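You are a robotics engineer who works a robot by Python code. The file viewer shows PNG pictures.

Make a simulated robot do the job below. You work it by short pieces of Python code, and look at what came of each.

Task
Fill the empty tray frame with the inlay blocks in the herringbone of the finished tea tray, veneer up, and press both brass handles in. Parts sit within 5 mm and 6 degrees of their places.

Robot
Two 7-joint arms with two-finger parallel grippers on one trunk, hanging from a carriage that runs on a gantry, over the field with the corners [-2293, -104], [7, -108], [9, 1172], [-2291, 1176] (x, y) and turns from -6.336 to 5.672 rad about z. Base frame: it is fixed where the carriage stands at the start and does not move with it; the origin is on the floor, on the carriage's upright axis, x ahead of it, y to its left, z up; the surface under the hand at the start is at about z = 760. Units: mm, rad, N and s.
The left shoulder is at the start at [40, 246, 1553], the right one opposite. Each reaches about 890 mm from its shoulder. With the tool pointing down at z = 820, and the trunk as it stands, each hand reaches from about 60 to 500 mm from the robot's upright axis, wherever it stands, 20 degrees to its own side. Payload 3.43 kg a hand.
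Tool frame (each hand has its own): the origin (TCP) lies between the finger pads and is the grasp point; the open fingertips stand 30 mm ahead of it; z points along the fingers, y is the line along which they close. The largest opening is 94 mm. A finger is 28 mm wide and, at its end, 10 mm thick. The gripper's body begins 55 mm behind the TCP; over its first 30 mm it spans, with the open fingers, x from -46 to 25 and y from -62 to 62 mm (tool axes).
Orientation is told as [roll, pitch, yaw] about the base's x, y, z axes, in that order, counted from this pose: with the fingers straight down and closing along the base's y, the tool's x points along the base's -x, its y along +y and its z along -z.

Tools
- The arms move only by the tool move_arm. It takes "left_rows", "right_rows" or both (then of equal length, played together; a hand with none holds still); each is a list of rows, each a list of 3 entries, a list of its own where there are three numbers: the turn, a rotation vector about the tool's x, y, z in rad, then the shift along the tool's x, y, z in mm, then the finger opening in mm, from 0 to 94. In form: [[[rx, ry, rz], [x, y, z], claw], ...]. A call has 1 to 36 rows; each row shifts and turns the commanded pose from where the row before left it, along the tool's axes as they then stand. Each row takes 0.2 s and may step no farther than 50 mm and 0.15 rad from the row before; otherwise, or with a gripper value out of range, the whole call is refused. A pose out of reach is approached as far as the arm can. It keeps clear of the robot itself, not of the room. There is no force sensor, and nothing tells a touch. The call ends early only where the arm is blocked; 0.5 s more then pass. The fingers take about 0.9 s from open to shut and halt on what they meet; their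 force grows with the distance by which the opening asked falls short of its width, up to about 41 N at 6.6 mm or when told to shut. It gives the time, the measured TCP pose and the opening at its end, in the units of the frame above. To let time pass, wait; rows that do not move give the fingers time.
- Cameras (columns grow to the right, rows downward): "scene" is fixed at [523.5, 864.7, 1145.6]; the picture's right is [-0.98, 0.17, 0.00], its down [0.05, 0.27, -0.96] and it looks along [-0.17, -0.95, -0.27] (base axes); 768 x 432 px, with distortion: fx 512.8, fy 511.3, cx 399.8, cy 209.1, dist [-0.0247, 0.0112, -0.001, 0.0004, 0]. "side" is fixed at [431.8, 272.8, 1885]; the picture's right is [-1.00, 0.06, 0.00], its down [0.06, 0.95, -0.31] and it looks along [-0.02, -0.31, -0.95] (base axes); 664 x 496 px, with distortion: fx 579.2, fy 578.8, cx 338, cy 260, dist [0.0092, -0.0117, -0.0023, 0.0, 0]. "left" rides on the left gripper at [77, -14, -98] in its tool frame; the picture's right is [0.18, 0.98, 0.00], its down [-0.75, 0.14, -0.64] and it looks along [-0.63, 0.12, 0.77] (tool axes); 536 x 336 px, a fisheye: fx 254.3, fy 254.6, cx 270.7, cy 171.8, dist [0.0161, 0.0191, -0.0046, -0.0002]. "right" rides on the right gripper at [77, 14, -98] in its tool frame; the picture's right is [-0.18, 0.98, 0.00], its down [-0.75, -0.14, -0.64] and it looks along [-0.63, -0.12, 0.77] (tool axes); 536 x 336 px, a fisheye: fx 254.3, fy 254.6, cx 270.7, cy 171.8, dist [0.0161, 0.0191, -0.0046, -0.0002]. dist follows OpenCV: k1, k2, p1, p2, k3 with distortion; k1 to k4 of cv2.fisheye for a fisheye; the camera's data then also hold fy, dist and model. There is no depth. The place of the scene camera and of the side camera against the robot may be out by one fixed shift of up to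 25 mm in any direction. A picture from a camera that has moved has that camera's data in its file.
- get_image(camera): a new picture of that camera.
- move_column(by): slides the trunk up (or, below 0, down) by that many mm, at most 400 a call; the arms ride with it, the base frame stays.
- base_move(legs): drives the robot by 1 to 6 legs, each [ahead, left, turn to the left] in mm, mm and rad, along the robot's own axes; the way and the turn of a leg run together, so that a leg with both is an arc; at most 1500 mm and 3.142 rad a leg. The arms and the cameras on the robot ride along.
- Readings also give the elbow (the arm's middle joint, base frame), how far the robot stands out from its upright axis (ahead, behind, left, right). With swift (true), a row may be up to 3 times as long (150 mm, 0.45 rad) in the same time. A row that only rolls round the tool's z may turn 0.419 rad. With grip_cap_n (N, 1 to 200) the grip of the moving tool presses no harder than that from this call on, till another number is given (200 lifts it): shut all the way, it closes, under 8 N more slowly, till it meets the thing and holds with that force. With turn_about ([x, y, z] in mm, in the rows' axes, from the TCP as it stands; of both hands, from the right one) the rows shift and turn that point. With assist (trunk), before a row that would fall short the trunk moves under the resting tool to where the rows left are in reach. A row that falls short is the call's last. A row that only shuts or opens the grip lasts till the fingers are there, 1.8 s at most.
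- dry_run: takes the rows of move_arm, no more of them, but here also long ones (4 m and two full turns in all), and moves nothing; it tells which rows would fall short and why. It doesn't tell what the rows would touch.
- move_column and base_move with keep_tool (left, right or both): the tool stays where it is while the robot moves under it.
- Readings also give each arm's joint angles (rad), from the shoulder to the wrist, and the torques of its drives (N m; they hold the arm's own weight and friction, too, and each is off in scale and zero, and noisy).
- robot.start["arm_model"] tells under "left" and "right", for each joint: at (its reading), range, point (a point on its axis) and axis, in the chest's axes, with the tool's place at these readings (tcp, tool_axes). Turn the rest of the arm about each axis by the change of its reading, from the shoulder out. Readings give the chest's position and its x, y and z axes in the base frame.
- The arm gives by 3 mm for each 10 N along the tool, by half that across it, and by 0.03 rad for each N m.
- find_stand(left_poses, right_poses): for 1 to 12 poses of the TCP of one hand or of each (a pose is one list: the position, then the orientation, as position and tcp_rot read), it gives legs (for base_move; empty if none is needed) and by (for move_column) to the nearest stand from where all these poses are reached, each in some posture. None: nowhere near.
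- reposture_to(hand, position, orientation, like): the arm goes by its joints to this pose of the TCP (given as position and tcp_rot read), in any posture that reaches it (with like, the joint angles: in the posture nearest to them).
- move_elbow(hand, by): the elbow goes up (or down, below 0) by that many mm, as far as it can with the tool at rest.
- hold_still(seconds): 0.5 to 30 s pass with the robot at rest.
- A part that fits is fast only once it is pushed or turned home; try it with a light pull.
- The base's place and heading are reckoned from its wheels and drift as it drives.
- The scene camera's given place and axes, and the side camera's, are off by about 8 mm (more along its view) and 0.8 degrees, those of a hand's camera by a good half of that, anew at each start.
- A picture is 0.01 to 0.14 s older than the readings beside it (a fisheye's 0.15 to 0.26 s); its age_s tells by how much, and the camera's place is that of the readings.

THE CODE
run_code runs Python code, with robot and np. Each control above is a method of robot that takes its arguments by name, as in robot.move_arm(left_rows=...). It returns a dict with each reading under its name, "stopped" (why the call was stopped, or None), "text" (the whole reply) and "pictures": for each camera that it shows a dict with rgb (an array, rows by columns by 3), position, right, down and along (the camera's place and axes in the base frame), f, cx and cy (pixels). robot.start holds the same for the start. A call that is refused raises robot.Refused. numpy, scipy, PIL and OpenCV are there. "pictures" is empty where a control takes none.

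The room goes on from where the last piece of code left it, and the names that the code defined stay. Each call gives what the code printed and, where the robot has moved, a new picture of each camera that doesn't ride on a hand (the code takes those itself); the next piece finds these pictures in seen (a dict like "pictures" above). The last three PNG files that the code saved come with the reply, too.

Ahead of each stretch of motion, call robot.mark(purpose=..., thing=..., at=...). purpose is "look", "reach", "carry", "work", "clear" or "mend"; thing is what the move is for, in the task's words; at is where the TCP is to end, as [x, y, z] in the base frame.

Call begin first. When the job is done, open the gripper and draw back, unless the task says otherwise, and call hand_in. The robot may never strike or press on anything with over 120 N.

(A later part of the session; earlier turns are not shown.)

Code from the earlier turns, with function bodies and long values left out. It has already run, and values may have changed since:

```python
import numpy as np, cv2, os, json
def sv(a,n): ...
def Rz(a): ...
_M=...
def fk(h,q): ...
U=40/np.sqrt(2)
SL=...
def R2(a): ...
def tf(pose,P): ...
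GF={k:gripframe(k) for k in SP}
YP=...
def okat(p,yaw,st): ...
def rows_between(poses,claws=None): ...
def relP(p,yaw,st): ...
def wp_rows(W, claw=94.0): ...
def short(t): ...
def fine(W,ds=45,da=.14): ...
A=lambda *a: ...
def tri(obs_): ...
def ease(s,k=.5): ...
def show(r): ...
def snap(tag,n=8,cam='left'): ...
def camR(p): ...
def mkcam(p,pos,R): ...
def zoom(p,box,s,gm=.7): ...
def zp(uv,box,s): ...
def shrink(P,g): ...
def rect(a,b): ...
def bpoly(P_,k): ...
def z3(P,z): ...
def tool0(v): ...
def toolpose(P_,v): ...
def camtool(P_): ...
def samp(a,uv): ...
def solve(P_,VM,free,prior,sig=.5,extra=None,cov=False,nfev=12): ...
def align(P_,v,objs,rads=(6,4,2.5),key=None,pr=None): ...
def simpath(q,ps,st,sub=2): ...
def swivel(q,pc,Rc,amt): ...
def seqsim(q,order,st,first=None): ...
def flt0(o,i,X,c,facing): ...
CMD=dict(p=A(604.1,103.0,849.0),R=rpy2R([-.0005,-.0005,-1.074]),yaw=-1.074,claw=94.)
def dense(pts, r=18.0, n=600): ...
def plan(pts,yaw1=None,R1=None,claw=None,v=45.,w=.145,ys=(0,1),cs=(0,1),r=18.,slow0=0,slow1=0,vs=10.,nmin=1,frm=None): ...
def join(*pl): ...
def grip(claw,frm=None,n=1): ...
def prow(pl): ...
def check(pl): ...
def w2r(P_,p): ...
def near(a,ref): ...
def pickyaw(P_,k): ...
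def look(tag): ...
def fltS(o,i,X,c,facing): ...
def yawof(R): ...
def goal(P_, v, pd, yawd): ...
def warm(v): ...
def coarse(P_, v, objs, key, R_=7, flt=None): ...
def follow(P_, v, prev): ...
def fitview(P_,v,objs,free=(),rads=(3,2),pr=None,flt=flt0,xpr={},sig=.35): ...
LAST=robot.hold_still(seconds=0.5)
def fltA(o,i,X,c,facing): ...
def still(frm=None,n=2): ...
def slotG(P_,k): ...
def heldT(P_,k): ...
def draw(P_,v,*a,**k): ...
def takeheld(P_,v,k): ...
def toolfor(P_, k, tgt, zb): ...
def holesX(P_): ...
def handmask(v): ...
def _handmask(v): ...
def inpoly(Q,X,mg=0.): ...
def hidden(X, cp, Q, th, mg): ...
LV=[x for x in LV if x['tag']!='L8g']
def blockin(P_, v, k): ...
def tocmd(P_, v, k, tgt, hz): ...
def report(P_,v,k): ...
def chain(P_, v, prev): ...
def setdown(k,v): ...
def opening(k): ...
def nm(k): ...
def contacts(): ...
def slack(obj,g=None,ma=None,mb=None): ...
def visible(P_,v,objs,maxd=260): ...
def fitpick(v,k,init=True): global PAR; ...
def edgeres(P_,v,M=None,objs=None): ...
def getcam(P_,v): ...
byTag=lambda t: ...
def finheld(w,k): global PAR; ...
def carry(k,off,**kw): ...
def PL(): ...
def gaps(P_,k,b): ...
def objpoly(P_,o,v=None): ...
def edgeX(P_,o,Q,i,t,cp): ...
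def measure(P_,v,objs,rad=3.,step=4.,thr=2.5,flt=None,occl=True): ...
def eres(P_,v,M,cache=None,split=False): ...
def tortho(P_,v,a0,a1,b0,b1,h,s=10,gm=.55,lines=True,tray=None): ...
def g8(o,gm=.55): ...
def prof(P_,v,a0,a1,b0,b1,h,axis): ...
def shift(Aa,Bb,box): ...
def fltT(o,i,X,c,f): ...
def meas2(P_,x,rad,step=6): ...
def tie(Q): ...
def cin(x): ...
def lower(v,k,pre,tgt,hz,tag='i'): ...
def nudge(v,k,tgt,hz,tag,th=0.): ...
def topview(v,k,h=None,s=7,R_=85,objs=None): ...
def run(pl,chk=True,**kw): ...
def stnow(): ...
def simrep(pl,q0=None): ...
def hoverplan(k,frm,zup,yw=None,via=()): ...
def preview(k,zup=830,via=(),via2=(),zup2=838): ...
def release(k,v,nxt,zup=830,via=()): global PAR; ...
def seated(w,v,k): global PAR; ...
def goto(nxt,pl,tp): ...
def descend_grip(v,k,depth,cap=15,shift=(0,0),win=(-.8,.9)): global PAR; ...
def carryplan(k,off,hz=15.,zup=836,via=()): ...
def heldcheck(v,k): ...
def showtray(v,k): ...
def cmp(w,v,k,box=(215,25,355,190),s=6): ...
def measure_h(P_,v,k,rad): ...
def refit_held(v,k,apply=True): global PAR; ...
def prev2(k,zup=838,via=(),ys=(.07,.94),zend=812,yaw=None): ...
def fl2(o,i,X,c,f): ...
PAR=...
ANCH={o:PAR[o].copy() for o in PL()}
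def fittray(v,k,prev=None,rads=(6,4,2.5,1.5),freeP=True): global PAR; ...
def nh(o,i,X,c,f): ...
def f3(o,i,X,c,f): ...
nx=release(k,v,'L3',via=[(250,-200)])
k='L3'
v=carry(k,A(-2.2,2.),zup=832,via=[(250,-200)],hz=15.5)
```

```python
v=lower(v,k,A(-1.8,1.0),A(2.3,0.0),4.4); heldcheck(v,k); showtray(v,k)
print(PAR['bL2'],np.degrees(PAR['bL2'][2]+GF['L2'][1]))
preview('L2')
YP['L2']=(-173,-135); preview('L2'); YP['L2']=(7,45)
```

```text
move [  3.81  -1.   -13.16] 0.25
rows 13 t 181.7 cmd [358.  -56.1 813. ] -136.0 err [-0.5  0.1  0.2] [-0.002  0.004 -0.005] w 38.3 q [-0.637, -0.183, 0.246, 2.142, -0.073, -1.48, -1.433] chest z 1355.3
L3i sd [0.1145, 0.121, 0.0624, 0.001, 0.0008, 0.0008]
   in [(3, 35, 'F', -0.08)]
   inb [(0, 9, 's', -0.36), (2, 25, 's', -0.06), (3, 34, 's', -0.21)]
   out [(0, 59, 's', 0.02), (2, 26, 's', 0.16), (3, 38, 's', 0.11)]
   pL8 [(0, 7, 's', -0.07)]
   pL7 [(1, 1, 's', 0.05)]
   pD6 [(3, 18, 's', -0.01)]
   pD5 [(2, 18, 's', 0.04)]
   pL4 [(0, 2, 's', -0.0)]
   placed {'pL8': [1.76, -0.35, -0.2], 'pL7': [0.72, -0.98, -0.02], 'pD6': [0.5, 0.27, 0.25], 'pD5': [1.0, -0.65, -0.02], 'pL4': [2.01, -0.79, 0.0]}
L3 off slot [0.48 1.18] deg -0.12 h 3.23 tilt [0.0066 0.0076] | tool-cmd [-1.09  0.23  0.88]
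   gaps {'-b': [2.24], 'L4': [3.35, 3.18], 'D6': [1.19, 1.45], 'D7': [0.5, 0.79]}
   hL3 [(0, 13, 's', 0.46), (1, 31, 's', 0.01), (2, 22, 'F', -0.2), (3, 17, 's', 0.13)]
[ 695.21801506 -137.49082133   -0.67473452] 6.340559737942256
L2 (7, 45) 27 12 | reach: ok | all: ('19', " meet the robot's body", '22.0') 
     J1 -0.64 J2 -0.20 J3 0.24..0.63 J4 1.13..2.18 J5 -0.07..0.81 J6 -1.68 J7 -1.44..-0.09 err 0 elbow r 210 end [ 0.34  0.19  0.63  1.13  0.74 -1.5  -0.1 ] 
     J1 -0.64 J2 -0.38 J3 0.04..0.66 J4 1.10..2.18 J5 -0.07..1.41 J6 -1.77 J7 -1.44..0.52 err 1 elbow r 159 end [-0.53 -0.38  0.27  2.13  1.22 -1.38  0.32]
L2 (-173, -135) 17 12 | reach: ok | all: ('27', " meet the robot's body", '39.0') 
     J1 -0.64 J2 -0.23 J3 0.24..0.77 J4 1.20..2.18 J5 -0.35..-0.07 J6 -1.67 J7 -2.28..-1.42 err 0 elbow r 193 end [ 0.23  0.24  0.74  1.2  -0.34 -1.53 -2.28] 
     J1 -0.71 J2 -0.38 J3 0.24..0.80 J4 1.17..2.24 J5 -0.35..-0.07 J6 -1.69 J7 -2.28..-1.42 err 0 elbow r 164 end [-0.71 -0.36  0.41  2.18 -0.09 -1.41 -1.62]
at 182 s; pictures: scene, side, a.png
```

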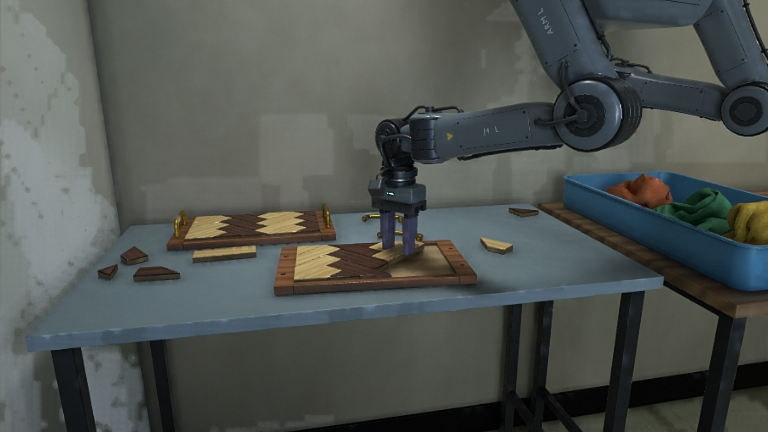

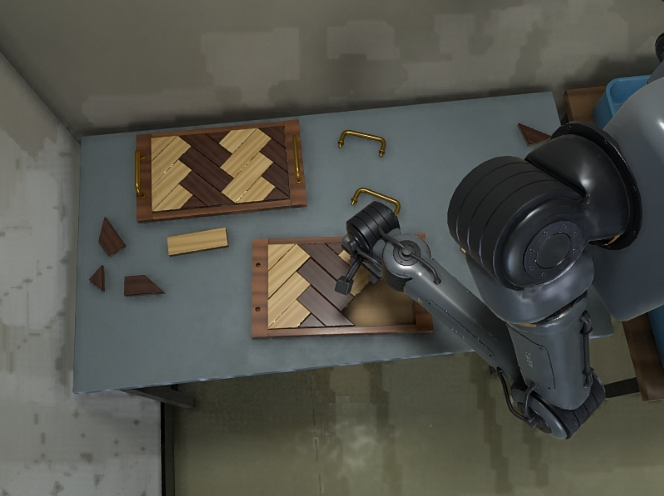

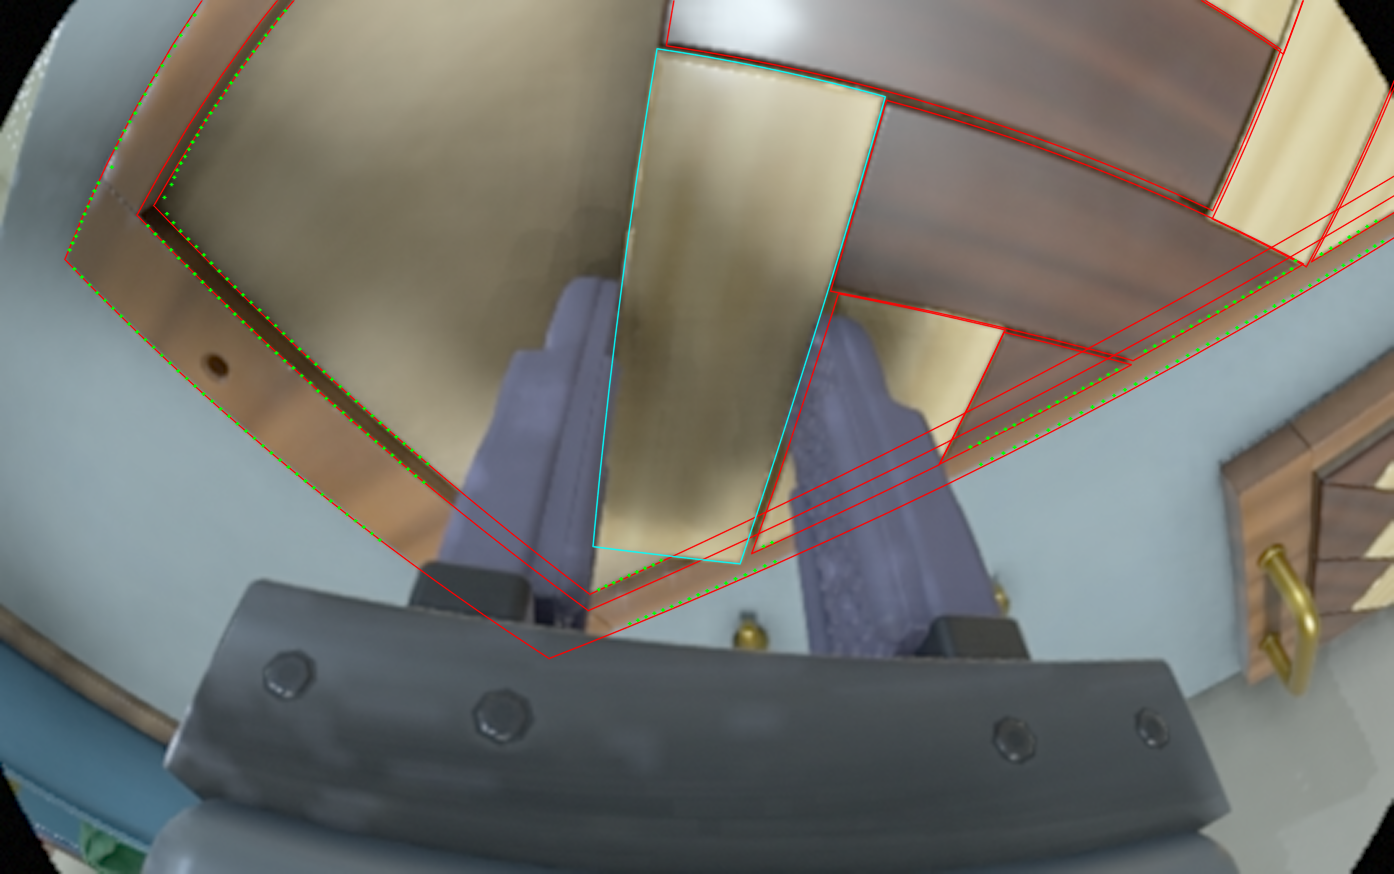

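```python
v=nudge(v,k,A(2.4,0.0),3.6,'j'); heldcheck(v,k); showtray(v,k)
for yp in [(7,45),(-173,-135)]:
  YP['L2']=yp
  for via2 in [[(420,-170)],[(330,-170)],[(500,-200),(300,-120)]]:
    preview('L2',via2=via2,zup2=830)
YP['L2']=(7,45)
```

```text
move [ 1.89 -1.23  0.37] 0.12
rows 5 t 182.8 cmd [359.9 -57.3 813.4] -135.9 err [-0.7  0.9  0.4] [-0.004  0.002 -0.001] w 38.3 q [-0.63, -0.183, 0.251, 2.138, -0.072, -1.482, -1.431] chest z 1355.3
L3j sd [0.1145, 0.1245, 0.0661, 0.001, 0.0008, 0.0009]
   in [(3, 36, 'F', -0.09)]
   inb [(0, 8, 's', -0.43), (2, 26, 's', -0.05), (3, 34, 's', -0.19)]
   out [(0, 60, 's', 0.0), (2, 25, 's', 0.0), (3, 39, 's', 0.1)]
   pL8 [(0, 8, 's', -0.06)]
   pD6 [(3, 18, 's', 0.03)]
   pD5 [(2, 17, 's', 0.04)]
   pL4 [(0, 3, 's', 0.01)]
   placed {'pL8': [1.76, -0.32, -0.2], 'pL7': [0.8, -0.9, 0.0], 'pD6': [0.5, -0.82, 0.07], 'pD5': [1.0, -0.6, -0.03], 'pL4': [2.01, -0.78, -0.01]}
L3 off slot [3.27 0.16] deg 0.4 h 2.89 tilt [0.0066 0.0081] | tool-cmd [-0.22  0.39  0.18]
   gaps {'-b': [0.97], 'L4': [0.1, 0.66], 'D6': [-0.12, -0.35], 'D7': [-0.56, -0.65]}
   hL3 [(0, 13, 's', 0.33), (1, 29, 's', -0.12), (2, 22, 'F', -0.22), (3, 17, 's', 0.1)]
L2 (7, 45) 27 13 | reach: ok | all: ('20', " meet the robot's body", '17.0') 
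     J1 -0.63 J2 -0.20 J3 0.24..0.63 J4 1.13..2.17 J5 -0.07..0.81 J6 -1.68 J7 -1.44..-0.09 err 0 elbow r 210 end [ 0.34  0.19  0.63  1.13  0.74 -1.5  -0.1 ] 
     J1 -0.63 J2 -0.38 J3 -0.22..0.66 J4 1.10..2.17 J5 -0.07..1.45 J6 -1.76 J7 -1.44..0.69 err 1 elbow r 159 end [-0.53 -0.38  0.27  2.13  1.22 -1.38  0.32]
L2 (7, 45) 27 14 | reach: ok | all: ('20', " meet the robot's body", '18.0') 
     J1 -0.63 J2 -0.20 J3 0.24..0.63 J4 1.13..2.17 J5 -0.07..0.81 J6 -1.68 J7 -1.44..-0.09 err 0 elbow r 210 end [ 0.34  0.19  0.63  1.13  0.74 -1.5  -0.1 ] 
     J1 -0.63 J2 -0.38 J3 -0.46..0.66 J4 1.10..2.17 J5 -0.07..1.45 J6 -1.75 J7 -1.44..0.93 err 1 elbow r 159 end [-0.53 -0.38  0.27  2.13  1.22 -1.38  0.32]
L2 (7, 45) 27 15 | reach: ok | all: ('21', " meet the robot's body", '16.0') 
     J1 -0.63 J2 -0.20 J3 0.24..0.63 J4 1.13..2.17 J5 -0.07..0.81 J6 -1.68 J7 -1.44..-0.09 err 0 elbow r 210 end [ 0.34  0.19  0.63  1.13  0.74 -1.5  -0.1 ] 
     J1 -0.63 J2 -0.38 J3 -0.51..0.66 J4 1.10..2.17 J5 -0.07..1.45 J6 -1.76 J7 -1.44..0.97 err 1 elbow r 159 end [-0.53 -0.38  0.27  2.13  1.22 -1.38  0.32]
L2 (-173, -135) 17 13 | reach: ok | all: ('28', " meet the robot's body", '11.0') 
     J1 -0.63 J2 -0.23 J3 0.24..0.77 J4 1.20..2.17 J5 -0.36..-0.07 J6 -1.67 J7 -2.28..-1.42 err 0 elbow r 193 end [ 0.23  0.24  0.74  1.2  -0.34 -1.53 -2.28] 
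     J1 -0.71 J2 -0.36 J3 0.24..0.77 J4 1.17..2.23 J5 -0.36..-0.05 J6 -1.67 J7 -2.28..-1.42 err 0 elbow r 193 end [-0.71 -0.36  0.4   2.18 -0.06 -1.41 -1.64]
L2 (-173, -135) 17 14 | reach: ok | all: ('29', " meet the robot's body", '19.0') 
     J1 -0.63 J2 -0.23 J3 0.24..0.77 J4 1.20..2.17 J5 -0.36..-0.07 J6 -1.67 J7 -2.28..-1.42 err 0 elbow r 193 end [ 0.23  0.24  0.74  1.2  -0.34 -1.53 -2.28] 
     J1 -0.72 J2 -0.35 J3 0.04..0.77 J4 1.17..2.23 J5 -0.36..-0.03 J6 -1.67 J7 -2.28..-1.35 err 0 elbow r 193 end [-0.71 -0.35  0.4   2.18 -0.07 -1.41 -1.64]
L2 (-173, -135) 17 15 | reach: ok | all: ('30', " meet the robot's body", '17.0') 
     J1 -0.63 J2 -0.23 J3 0.24..0.77 J4 1.20..2.17 J5 -0.36..-0.07 J6 -1.67 J7 -2.28..-1.42 err 0 elbow r 193 end [ 0.23  0.24  0.74  1.2  -0.34 -1.53 -2.28] 
     J1 -0.73 J2 -0.36 J3 0.00..0.77 J4 1.17..2.23 J5 -0.36..0.02 J6 -1.67 J7 -2.28..-1.30 err 0 elbow r 193 end [-0.71 -0.36  0.4   2.18 -0.05 -1.41 -1.65]
at 183 s; pictures: scene, side, a.png
```

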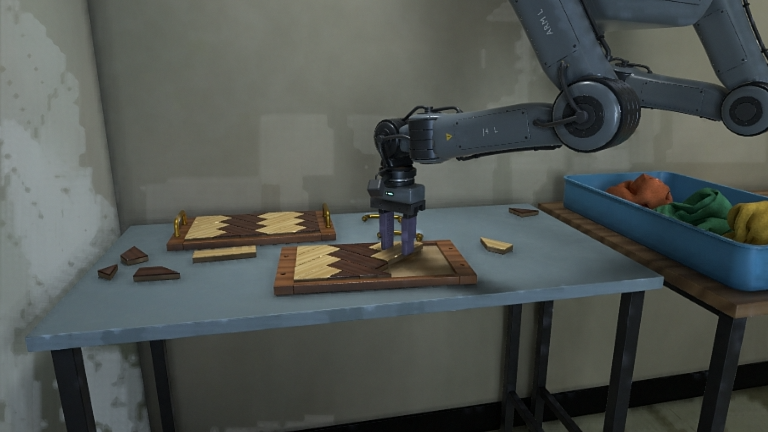

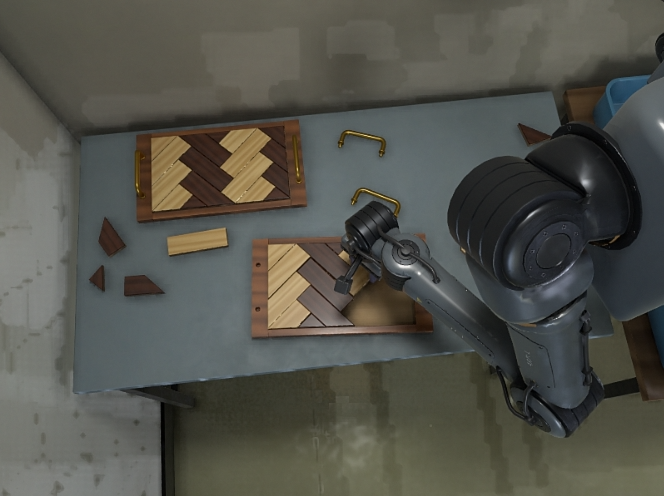

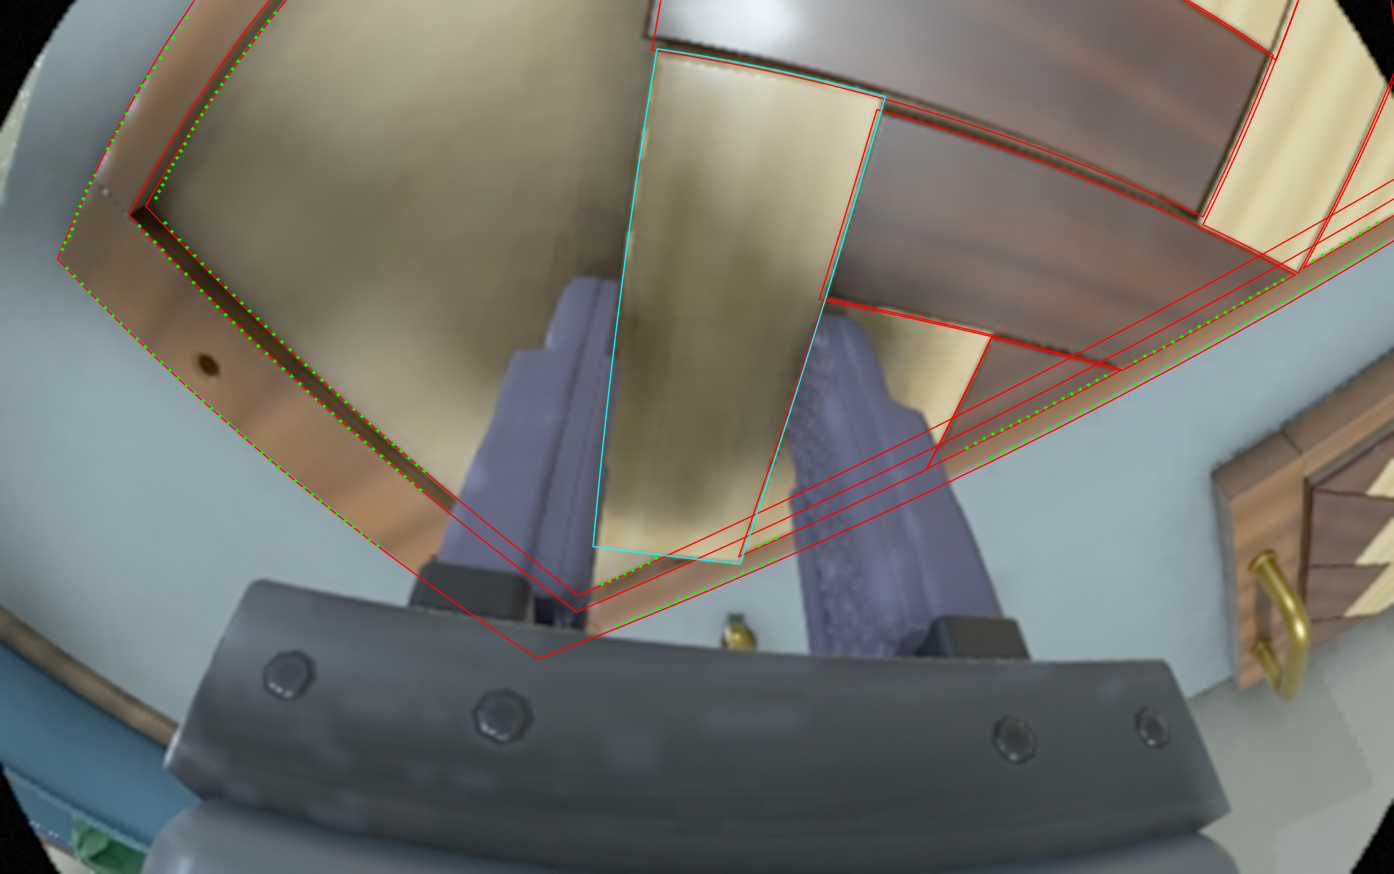

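```python
print(_M['left']['lo'] if 'lo' in _M['left'] else _M['left'].keys(), _M['left'].get('hi'))
q=np.array(LAST['left_joint angles']); p_,R_,pts,axs=fk('left',q); print(pts.round(0)); print(np.linalg.norm(np.diff(pts,axis=0),axis=1).round(0))
for kk in ['L2','L1','D4','D3','D2','D1']:
    G=w2r(PAR,np.r_[tf(PAR['tray'],slotG(PAR,kk)),813]); print(kk,'place',G.round(0),'pick',PAR['b'+kk][:2].round(0),'yaw',round(np.degrees(PAR['b'+kk][2]+GF[kk][1]),1),'GF',np.degrees(GF[kk][1]),GF[kk][2],YP[kk])
G=w2r(PAR,np.r_[tf(PAR['tray'],slotG(PAR,'L2')),826])
pl=plan([np.r_[CMD['p'][:2],826],G],CMD['yaw']); print(check(pl))
G=w2r(PAR,np.r_[tf(PAR['tray'],slotG(PAR,'L1')),826])
pl=plan([np.r_[CMD['p'][:2],826],G],CMD['yaw']); print(check(pl))
```

```text
dict_keys(['at', 'rg', 'pt', 'ax', 'tcp', 'R']) None
[[  40.  173.    0.]
 [  40.  246.    0.]
 [ -19.  228.  -81.]
 [-133.  192. -288.]
 [ 133.  277. -344.]
 [ 209.  296. -350.]
 [ 209.  296. -405.]]
[ 73. 102. 239. 285.  78.  55.]
L2 place [357.  -2. 813.] pick [ 695. -137.] yaw 6.3 GF 45.0 40.0 (7, 45)
L1 place [332.  29. 813.] pick [142. -87.] yaw -48.9 GF 45.0 39.99999999999999 (-48, 45)
D4 place [284. -98. 813.] pick [ -15. -330.] yaw -29.2 GF 135.0 39.999999999999986 (-210, -45)
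D3 place [297. -54. 813.] pick [814. -54.] yaw 181.4 GF 135.0 40.0 (1, -45)
D2 place [299.   2. 813.] pick [ 868. -147.] yaw 304.6 GF 135.0 39.99999999999999 (125, -45)
D1 place [302.  42. 813.] pick [894. -71.] yaw 275.7 GF 180.0 28.284271247461895 (96, 0)
left hand would fall short: row 2 (row 2: the arm would meet the robot's body; short by 11.0 mm and 0.0 rad; another posture of the arm reaches the last pose; with assist the robot looks for a place from which the rows are in reach)
left hand would fall short: row 3, 4 (row 3: the arm would meet the robot's body; short by 33.0 mm and 0.0 rad; another posture of the arm reaches the last pose; with assist the robot looks for a place from which the rows are in reach)
at 183 s; pictures: scene, side
```

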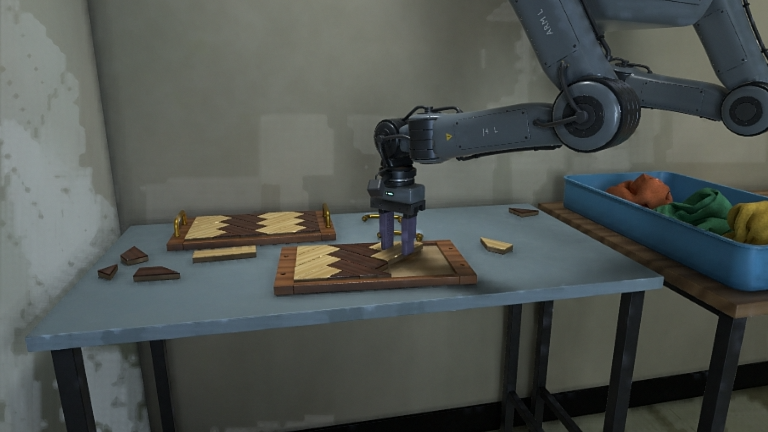

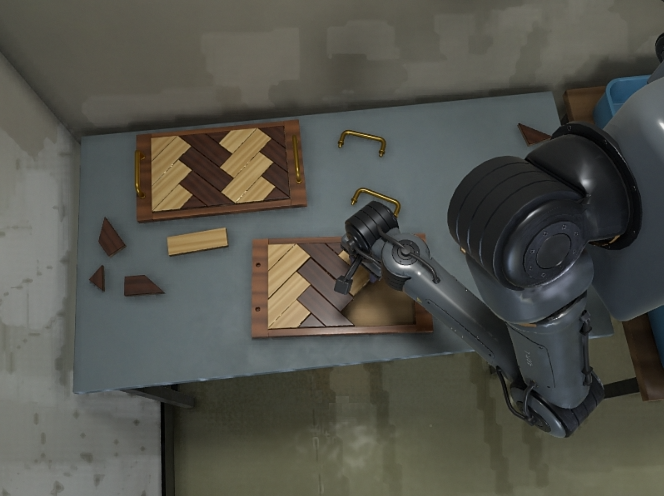

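```python
print(_M['left']['rg'].round(2).tolist())
preview('D4',via=[(200,-220)],via2=[(200,-220)],zup2=832)
YP['D4']=(-29,135); preview('D4',via=[(200,-220)],via2=[(200,-220)],zup2=832); YP['D4']=(-210,-45)
```

```text
[[-1.15, 2.97], [-0.4, 2.57], [-2.57, 2.57], [0.03, 2.51], [-1.47, 1.47], [-2.01, 2.01], [-3.0, 3.0]]
D4 (-210, -45) 19 23 | reach: ('12', " meet the robot's body", '20.0') | all: ('6', " meet the robot's body", '22.0') 
     J1 -0.64 J2 -0.24 J3 -0.90..0.24 J4 1.23..2.18 J5 -0.33..-0.06 J6 -1.67 J7 -1.42..-1.15 err 0 elbow r 186 end [ 0.2  -0.24 -0.9   1.23 -0.3  -1.54 -1.24] 
     J1 -0.64 J2 -0.24 J3 -0.91..0.24 J4 1.20..2.18 J5 -0.33..0.82 J6 -1.68 J7 -1.42..0.11 err 0 elbow r 186 end [-0.55  0.18 -0.38  2.09  0.8  -1.5   0.  ]
D4 (-29, 135) 23 23 | reach: ('16', " meet the robot's body", '35.0') | all: ('8', " meet the robot's body", '31.0') 
     J1 -0.64 J2 -0.34 J3 -1.06..0.24 J4 1.16..2.18 J5 -0.07..0.81 J6 -1.68 J7 -1.42..0.96 err 0 elbow r 151 end [ 0.15 -0.34 -1.01  1.16  0.76 -1.51  0.95] 
     J1 -0.64 J2 -0.35 J3 -1.20..0.24 J4 1.12..2.18 J5 -0.07..1.45 J6 -1.81 J7 -1.42..2.90 err 0 elbow r 146 end [-0.41  0.21 -0.52  2.02  1.44 -1.53  2.66]
at 183 s; pictures: scene, side
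```

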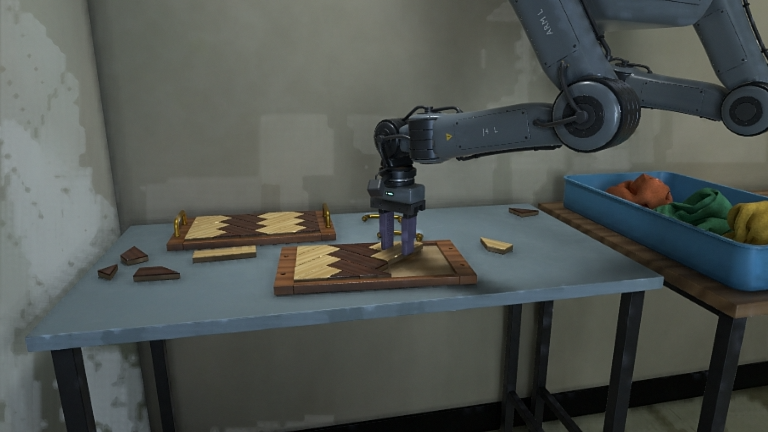

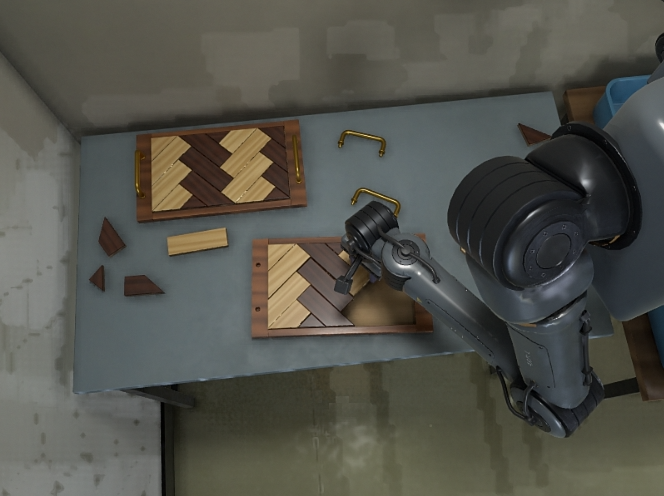

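```python
def tost(p,yaw,st):
    # world pose as seen from stand st -> same chest-relative pose at the present stand
    s0=stnow(); d=s0[2]-st[2]; q=Rz(d)@(np.asarray(p,float)-A(st[0],st[1],st[3]))+A(s0[0],s0[1],s0[3]); return q,yaw+d
def pk(k,z): return np.r_[w2r(PAR,np.r_[PAR['b'+k][:2],z])[:2],z]
def sl(k,z): return np.r_[w2r(PAR,np.r_[tf(PAR['tray'],slotG(PAR,k)),z])[:2],z]
def emu(seq,sim=True):
    # seq: list of (label,stand,[points],yaw deg)
    C=dict(CMD); pls=[]; q=np.array(LAST['left_joint angles']); ends=[]
    for lb,st,pts,yw in seq:
        X=[tost(p,0,st)[0] for p in pts]; y=tost(pts[0],np.radians(yw),st)[1]
        pl=plan(X,y,frm=C,ys=(.07,.92),r=[16]+[80]*len(X)); C=pl['end']; pls.append(pl)
        Q=simpath(q,pl['ps'],stnow(),1); q=Q[-1,:7]
        n=len(pl['ps']); idx=sorted(set([0,n//3,2*n//3,n-1])); ends.append([pl['ps'][i] for i in idx])
        ps=[ends[0][0]]+[x for e in ends for x in e[1:]]
        try: t=robot.dry_run(left_rows=rows_between(ps))['text']; t=short(t)
        except Exception as e_: t=str(e_)[:60]
        print('%-9s'%lb,'n',n,'J1 %.2f J2 %.2f J4 %.2f J5 %.2f J6 %.2f J7 %.2f..%.2f e%.0f'%(Q[:,0].min(),Q[:,1].min(),Q[:,3].min(),Q[:,4].max(),Q[:,5].min(),Q[:,6].min(),Q[:,6].max(),Q[:,7].max()),q.round(2),len(ps)-1,t)
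SA=stnow(); SP=(8,26,-.95,1354.); SQ=(8,26,-1.38,1354.)
up=('lift',SA,[np.r_[CMD['p'][:2],832]],np.degrees(CMD['yaw']))
for ypL2 in [(6,45),(-174,-135)]:
  for ypL1 in [(-49,45),(-229,-135)]:
    print(ypL2,ypL1)
    emu([up,('L2 pick',SP,[pk('L2',832),pk('L2',801)],ypL2[0]),('L2 place',SP,[pk('L2',832),sl('L2',832),sl('L2',813)],ypL2[1]),
     ('L1 pick',SP,[sl('L2',830),pk('L1',830),pk('L1',801)],ypL1[0]),('L1 place',SP,[pk('L1',832),sl('L1',832),sl('L1',813)],ypL1[1])])
```

```text
(6, 45) (-49, 45)
lift      n 2 J1 -0.64 J2 -0.18 J4 2.19 J5 -0.07 J6 -1.53 J7 -1.43..-1.43 e0 [-0.64 -0.18  0.25  2.19 -0.07 -1.53 -1.43] 1 ok
L2 pick   n 19 J1 -0.56 J2 -0.18 J4 0.86 J5 0.71 J6 -1.68 J7 -1.45..-0.00 e0 [ 0.55  0.11  0.41  0.86  0.66 -1.37 -0.  ] 4 ok
L2 place  n 11 J1 -0.44 J2 0.11 J4 0.95 J5 1.45 J6 -1.78 J7 -0.02..0.72 e0 [-0.44  0.11 -0.26  2.02  1.44 -1.56  0.58] 7 ok
L1 pick   n 15 J1 -0.44 J2 0.27 J4 1.95 J5 1.44 J6 -1.63 J7 0.51..0.76 e0 [-0.16  0.36 -1.18  1.95  0.79 -1.55  0.51] 10 ok
L1 place  n 15 J1 -0.57 J2 -0.08 J4 2.01 J5 1.45 J6 -1.64 J7 0.43..0.81 e0 [-0.57 -0.08 -0.13  2.1   1.37 -1.43  0.43] 13 ok
(6, 45) (-229, -135)
lift      n 2 J1 -0.64 J2 -0.18 J4 2.19 J5 -0.07 J6 -1.53 J7 -1.43..-1.43 e0 [-0.64 -0.18  0.25  2.19 -0.07 -1.53 -1.43] 1 ok
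L2 pick   n 19 J1 -0.56 J2 -0.18 J4 0.86 J5 0.71 J6 -1.68 J7 -1.45..-0.00 e0 [ 0.55  0.11  0.41  0.86  0.66 -1.37 -0.  ] 4 ok
L2 place  n 11 J1 -0.44 J2 0.11 J4 0.95 J5 1.45 J6 -1.78 J7 -0.02..0.72 e0 [-0.44  0.11 -0.26  2.02  1.44 -1.56  0.58] 7 ok
L1 pick   n 36 J1 -0.50 J2 0.27 J4 1.98 J5 1.44 J6 -1.63 J7 -1.85..0.75 e0 [-0.27  0.35 -0.87  1.98 -0.3  -1.54 -1.82] 10 ok
L1 place  n 15 J1 -0.76 J2 -0.08 J4 2.04 J5 0.21 J6 -1.61 J7 -1.83..-1.58 e0 [-0.74 -0.08  0.05  2.18  0.19 -1.43 -1.68] 13 ok
(-174, -135) (-49, 45)
lift      n 2 J1 -0.64 J2 -0.18 J4 2.19 J5 -0.07 J6 -1.53 J7 -1.43..-1.43 e0 [-0.64 -0.18  0.25  2.19 -0.07 -1.53 -1.43] 1 ok
L2 pick   n 11 J1 -0.57 J2 -0.18 J4 0.94 J5 -0.07 J6 -1.68 J7 -2.17..-1.45 e0 [ 0.44  0.24  0.37  0.94 -0.36 -1.43 -2.17] 4 ok
L2 place  n 11 J1 -0.61 J2 -0.14 J4 1.03 J5 -0.17 J6 -1.68 J7 -2.16..-1.40 e0 [-0.61 -0.09  0.14  2.12 -0.17 -1.5  -1.4 ] 7 ok
L1 pick   n 14 J1 -0.66 J2 -0.08 J4 1.97 J5 0.54 J6 -1.60 J7 -1.38..0.73 e0 [-0.2   0.38 -1.11  1.97  0.54 -1.54  0.7 ] 10 ok
L1 place  n 15 J1 -0.63 J2 -0.06 J4 2.03 J5 1.17 J6 -1.62 J7 0.69..0.97 e0 [-0.63 -0.06 -0.12  2.13  1.11 -1.43  0.69] 13 ok
(-174, -135) (-229, -135)
lift      n 2 J1 -0.64 J2 -0.18 J4 2.19 J5 -0.07 J6 -1.53 J7 -1.43..-1.43 e0 [-0.64 -0.18  0.25  2.19 -0.07 -1.53 -1.43] 1 ok
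L2 pick   n 11 J1 -0.57 J2 -0.18 J4 0.94 J5 -0.07 J6 -1.68 J7 -2.17..-1.45 e0 [ 0.44  0.24  0.37  0.94 -0.36 -1.43 -2.17] 4 ok
L2 place  n 11 J1 -0.61 J2 -0.14 J4 1.03 J5 -0.17 J6 -1.68 J7 -2.16..-1.40 e0 [-0.61 -0.09  0.14  2.12 -0.17 -1.5  -1.4 ] 7 ok
L1 pick   n 15 J1 -0.66 J2 -0.08 J4 1.96 J5 -0.17 J6 -1.60 J7 -1.63..-1.39 e0 [-0.27  0.31 -0.79  1.96 -0.64 -1.54 -1.57] 10 ok
L1 place  n 15 J1 -0.76 J2 -0.09 J4 2.02 J5 -0.18 J6 -1.62 J7 -1.60..-1.32 e0 [-0.74 -0.09  0.14  2.18 -0.19 -1.43 -1.38] 13 ok
at 183 s; pictures: scene, side
```

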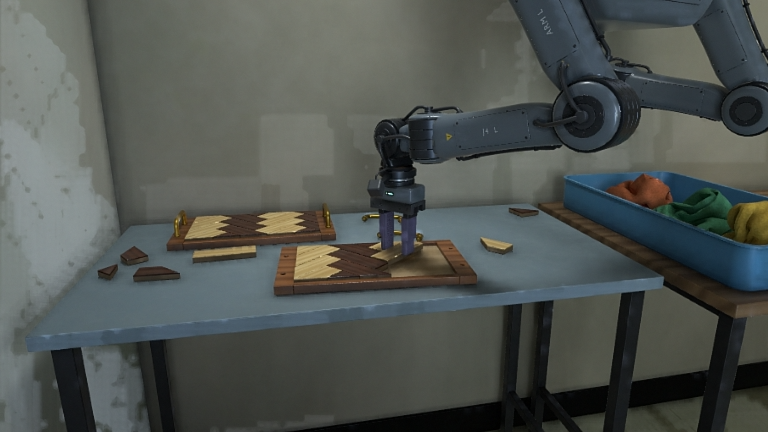

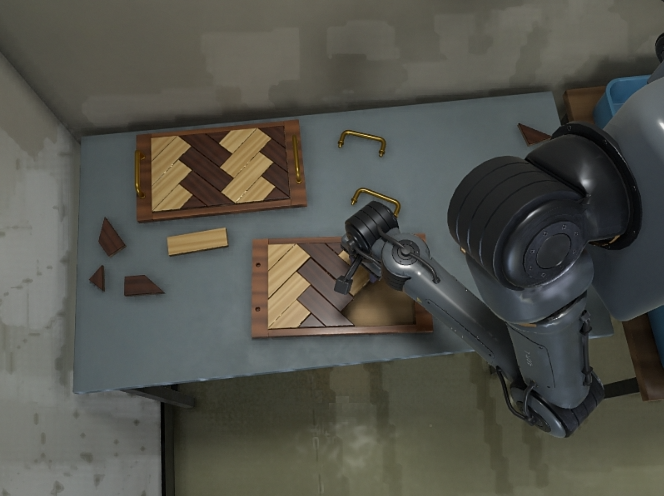

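```python
def low(st,dz): return (st[0],st[1],st[2],st[3]-dz)
def rad(st,p,r):
    s=A(st[0],st[1])+R2(st[2])@A(40,246); d=p[:2]-s; return s+d/np.linalg.norm(d)*r
a=[up,('L1 place',SP,[sl('L1',832)],-135)]
emu(a+[('D4 pick',SQ,[pk('D4',830),pk('D4',801)],-210),('D4 place',SQ,[pk('D4',832),sl('D4',832),sl('D4',813)],-45),
 ('D3 pick',SQ,[sl('D3',830),pk('D3',830),pk('D3',801)],1),('D3 place',SQ,[pk('D3',832),sl('D3',832),sl('D3',813)],-45)])
print()
SQ2=(8,0,-1.41,1354.)
for yp in [(-55,135,96,0),(-55,-225,-84,-180)]:
  emu([up,('D3 place',SQ,[sl('D3',832)],-45),('D2 pick',SQ,[np.r_[rad(SQ,pk('D2',0),430),832],pk('D2',920),pk('D2',910)],yp[0]),
 ('D2 back',SQ,[pk('D2',930),np.r_[rad(SQ,pk('D2',0),430),832]],yp[0]),('D2 place',SP,[sl('D2',832),sl('D2',813)],yp[1]),
 ('D1 pick',SQ2,[np.r_[rad(SQ2,pk('D1',0),430),832],pk('D1',925),pk('D1',915)],yp[2]),('D1 back',SQ2,[pk('D1',930),np.r_[rad(SQ2,pk('D1',0),430),832]],yp[2]),('D1 place',SP,[sl('D1',832),sl('D1',813)],yp[3])]); print()
```

```text
lift      n 2 J1 -0.64 J2 -0.18 J4 2.19 J5 -0.07 J6 -1.53 J7 -1.43..-1.43 e0 [-0.64 -0.18  0.25  2.19 -0.07 -1.53 -1.43] 1 ok
L1 place  n 3 J1 -0.75 J2 -0.16 J4 2.21 J5 -0.11 J6 -1.51 J7 -1.45..-1.44 e0 [-0.75 -0.11  0.14  2.24 -0.14 -1.48 -1.45] 3 ok
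D4 pick   n 12 J1 -0.73 J2 -0.14 J4 1.36 J5 -0.10 J6 -1.68 J7 -1.34..-1.10 e0 [ 0.14 -0.14 -0.78  1.36 -0.29 -1.56 -1.21] 6 ok
D4 place  n 24 J1 -0.73 J2 -0.14 J4 1.43 J5 0.83 J6 -1.68 J7 -1.22..0.14 e0 [-0.73 -0.02 -0.15  2.17  0.78 -1.41 -0.08] 9 ok
D3 pick   n 15 J1 -0.80 J2 -0.38 J4 0.71 J5 0.74 J6 -1.69 J7 -0.50..-0.14 e0 [ 0.34  0.56  1.18  0.71  0.5  -1.32 -0.33] 12 ok
D3 place  n 15 J1 -0.81 J2 -0.37 J4 0.82 J5 0.72 J6 -1.70 J7 -0.57..-0.35 e0 [-0.81 -0.35  0.1   2.22  0.69 -1.31 -0.4 ] 15 ('15', " meet the robot's body", '114.0')

lift      n 2 J1 -0.64 J2 -0.18 J4 2.19 J5 -0.07 J6 -1.53 J7 -1.43..-1.43 e0 [-0.64 -0.18  0.25  2.19 -0.07 -1.53 -1.43] 1 ok
D3 place  n 15 J1 -0.85 J2 -0.21 J4 2.20 J5 0.69 J6 -1.52 J7 -1.39..-0.25 e0 [-0.85 -0.21  0.01  2.28  0.69 -1.37 -0.25] 4 ('4', " meet the robot's body", '6.0')
D2 pick   n 16 J1 -0.80 J2 -0.36 J4 0.61 J5 0.63 J6 -1.69 J7 -0.91..-0.32 e0 [ 0.53  0.74  0.88  0.61  0.21 -1.49 -0.86] 7 ('4', " meet the robot's body", '6.0')
D2 back   n 8 J1 0.04 J2 0.12 J4 0.74 J5 0.37 J6 -1.69 J7 -0.95..-0.88 e0 [ 0.04  0.12  1.    1.54  0.37 -1.66 -0.95] 10 ('4', " meet the robot's body", '6.0')
D2 place  n 24 J1 -0.55 J2 -0.06 J4 1.61 J5 1.45 J6 -1.70 J7 -0.94..2.46 e0 [-0.55  0.09 -0.39  2.09  1.41 -1.44  2.28] 13 ('4', " meet the robot's body", '6.0')
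D1 pick   n 17 J1 -0.59 J2 -0.22 J4 0.52 J5 1.33 J6 -1.70 J7 1.27..2.20 e0 [ 0.43  0.86  1.1   0.52  0.44 -1.44  1.38] 16 ('4', " meet the robot's body", '6.0')
D1 back   n 8 J1 0.00 J2 0.17 J4 0.66 J5 0.81 J6 -1.69 J7 1.17..1.32 e0 [ 0.    0.17  1.1   1.49  0.81 -1.67  1.17] 19 ('4', " meet the robot's body", '6.0')
D1 place  n 19 J1 -0.83 J2 -0.38 J4 1.56 J5 0.83 J6 -1.70 J7 0.39..1.19 e0 [-0.82 -0.04 -0.07  2.21  0.43 -1.37  0.55] 22 ('4', " meet the robot's body", '6.0')

lift      n 2 J1 -0.64 J2 -0.18 J4 2.19 J5 -0.07 J6 -1.53 J7 -1.43..-1.43 e0 [-0.64 -0.18  0.25  2.19 -0.07 -1.53 -1.43] 1 ok
D3 place  n 15 J1 -0.85 J2 -0.21 J4 2.20 J5 0.69 J6 -1.52 J7 -1.39..-0.25 e0 [-0.85 -0.21  0.01  2.28  0.69 -1.37 -0.25] 4 ('4', " meet the robot's body", '6.0')
D2 pick   n 16 J1 -0.80 J2 -0.36 J4 0.61 J5 0.63 J6 -1.69 J7 -0.91..-0.32 e0 [ 0.53  0.74  0.88  0.61  0.21 -1.49 -0.86] 7 ('4', " meet the robot's body", '6.0')
D2 back   n 8 J1 0.04 J2 0.12 J4 0.74 J5 0.37 J6 -1.69 J7 -0.95..-0.88 e0 [ 0.04  0.12  1.    1.54  0.37 -1.66 -0.95] 10 ('4', " meet the robot's body", '6.0')
D2 place  n 27 J1 -0.69 J2 -0.38 J4 1.61 J5 0.39 J6 -1.68 J7 -2.41..-0.94 e0 [-0.68  0.07  0.05  2.15 -0.74 -1.44 -2.24] 13 ('4', " meet the robot's body", '6.0')
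D1 pick   n 25 J1 -0.68 J2 -0.38 J4 0.59 J5 -0.24 J6 -1.72 J7 -2.57..-1.12 e24 [ 0.28  0.87  1.18  0.59 -0.24 -1.48 -1.14] 16 ('4', " meet the robot's body", '6.0')
D1 back   n 8 J1 0.05 J2 0.11 J4 0.73 J5 -0.27 J6 -1.69 J7 -1.12..-1.07 e0 [ 0.05  0.11  1.39  1.54 -0.38 -1.66 -1.07] 19 ('4', " meet the robot's body", '6.0')
D1 place  n 19 J1 -0.69 J2 -0.38 J4 1.61 J5 -0.38 J6 -1.76 J7 -1.55..-0.98 e101 [-0.69  0.21  0.11  2.16 -1.18 -1.32 -0.98] 22 ('4', " meet the robot's body", '6.0')
at 183 s; pictures: scene, side
```

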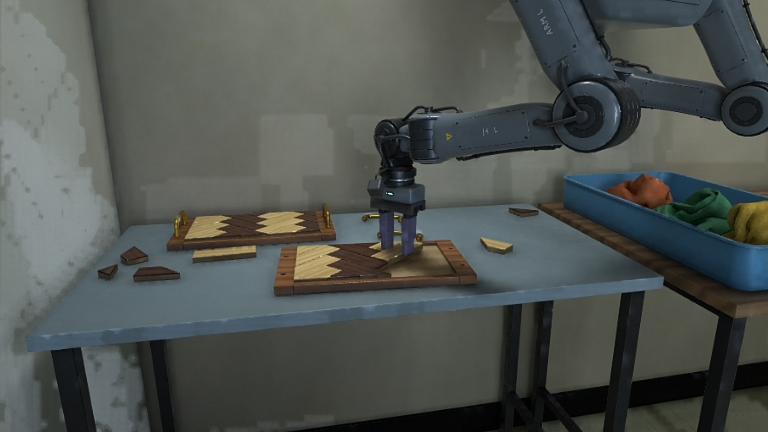

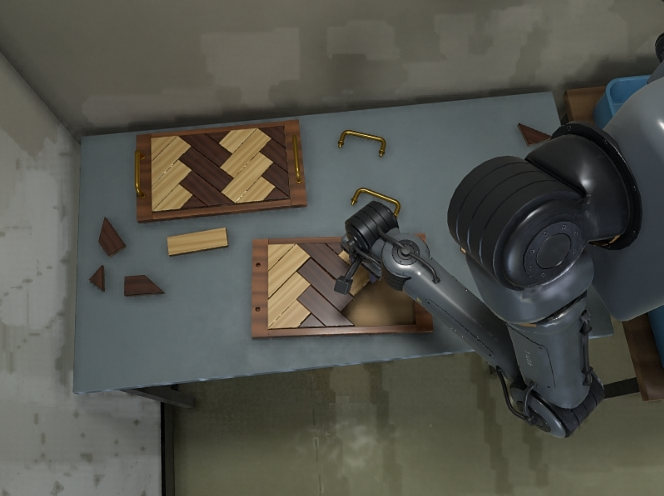

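```python
YP['L2']=(-174,-135); YP['L1']=(-229,-135)
PAR['bL2']=PAR['bL2']+A(0,0,0)
nx=release(k,v,'L2'); ANCH['p'+k]=PAR['p'+k].copy()
```

```text
rows 1 t 183.6 cmd [359.9 -57.3 813.4] -135.9 err [-0.7  0.9  0.3] [-0.004  0.002 -0.001] w 52.2 q [-0.632, -0.183, 0.251, 2.138, -0.072, -1.482, -1.429] chest z 1355.3
Traceback (most recent call last):
  File "code47", line 6, in objpoly
    return _op2(P_,o,v)
  File "code35", line 12, in objpoly
    return _objpoly(P_,o)
  File "code20", line 21, in objpoly
    if o[0]=='p': return z3(tf(P_['tray'],tf(P_[o],bpoly(P_,k))),zt+P_['F'][0]+P_['TH'][0])
                                                   ~~~~~^^^^^^
  File "code20", line 10, in bpoly
    def bpoly(P_,k): return shrink((SP[k]-GF[k][0])*P_['sc'][0],P_['g'][0])
                                    ~~^^^
TypeError: tuple indices must be integers or slices, not str
at 184 s; pictures: scene, side
```

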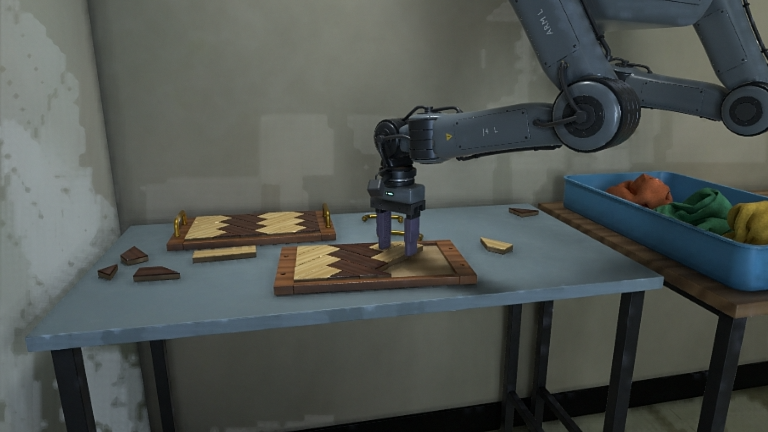

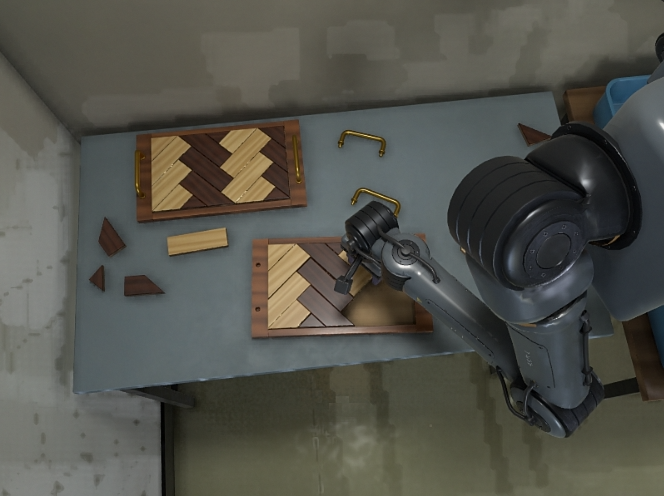

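```python
import linecache,re
names=[n for n in linecache.cache if str(n).startswith('code')]
print(len(names))
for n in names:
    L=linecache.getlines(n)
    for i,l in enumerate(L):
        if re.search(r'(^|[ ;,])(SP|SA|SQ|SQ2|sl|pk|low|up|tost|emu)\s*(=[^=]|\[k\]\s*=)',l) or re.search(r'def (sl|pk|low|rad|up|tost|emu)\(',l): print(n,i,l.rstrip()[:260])
```

```text
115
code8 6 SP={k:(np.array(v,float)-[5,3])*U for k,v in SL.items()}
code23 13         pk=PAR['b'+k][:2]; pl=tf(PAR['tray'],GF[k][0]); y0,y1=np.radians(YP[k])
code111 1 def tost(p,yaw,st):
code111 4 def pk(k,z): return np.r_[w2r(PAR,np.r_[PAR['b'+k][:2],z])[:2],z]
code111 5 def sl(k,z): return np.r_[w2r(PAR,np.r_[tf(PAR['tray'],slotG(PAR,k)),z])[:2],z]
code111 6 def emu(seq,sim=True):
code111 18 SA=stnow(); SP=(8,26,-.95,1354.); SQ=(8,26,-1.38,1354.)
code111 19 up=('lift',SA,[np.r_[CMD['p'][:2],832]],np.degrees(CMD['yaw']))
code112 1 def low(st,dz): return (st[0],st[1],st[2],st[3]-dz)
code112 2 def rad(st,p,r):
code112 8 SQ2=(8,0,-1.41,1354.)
at 184 s; pictures: none, as the robot has not moved
```

```python
STP=SP; STQ=SQ; STA=SA
SP={k_:(np.array(v_,float)-[5,3])*U for k_,v_ in SL.items()}
w=LV[-1]; print(w['tag']); seated(w,v,k); ANCH['p'+k]=PAR['p'+k].copy()
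sv(draw(PAR,w,[o for o in w['objs'] if o[0]=='p'],None,s=6,box=(220,0,500,130),gm=.7),'b.png')
nx=hoverplan('L2',CMD,830); print(short(check(nx[0])))
```

```text
L3r
seated L3 [2.93 0.27] 0.45 moved [-0.336  0.102  0.001]
   pL3 [(0, 12, 's', -0.01), (3, 43, 's', 0.0)]
   gaps {'-b': [1.05], 'L4': [0.36, 0.99], 'D6': [0.24, -0.02], 'D7': [-0.38, -0.5]}
ok
at 184 s; pictures: scene, side, a.png, b.png
```

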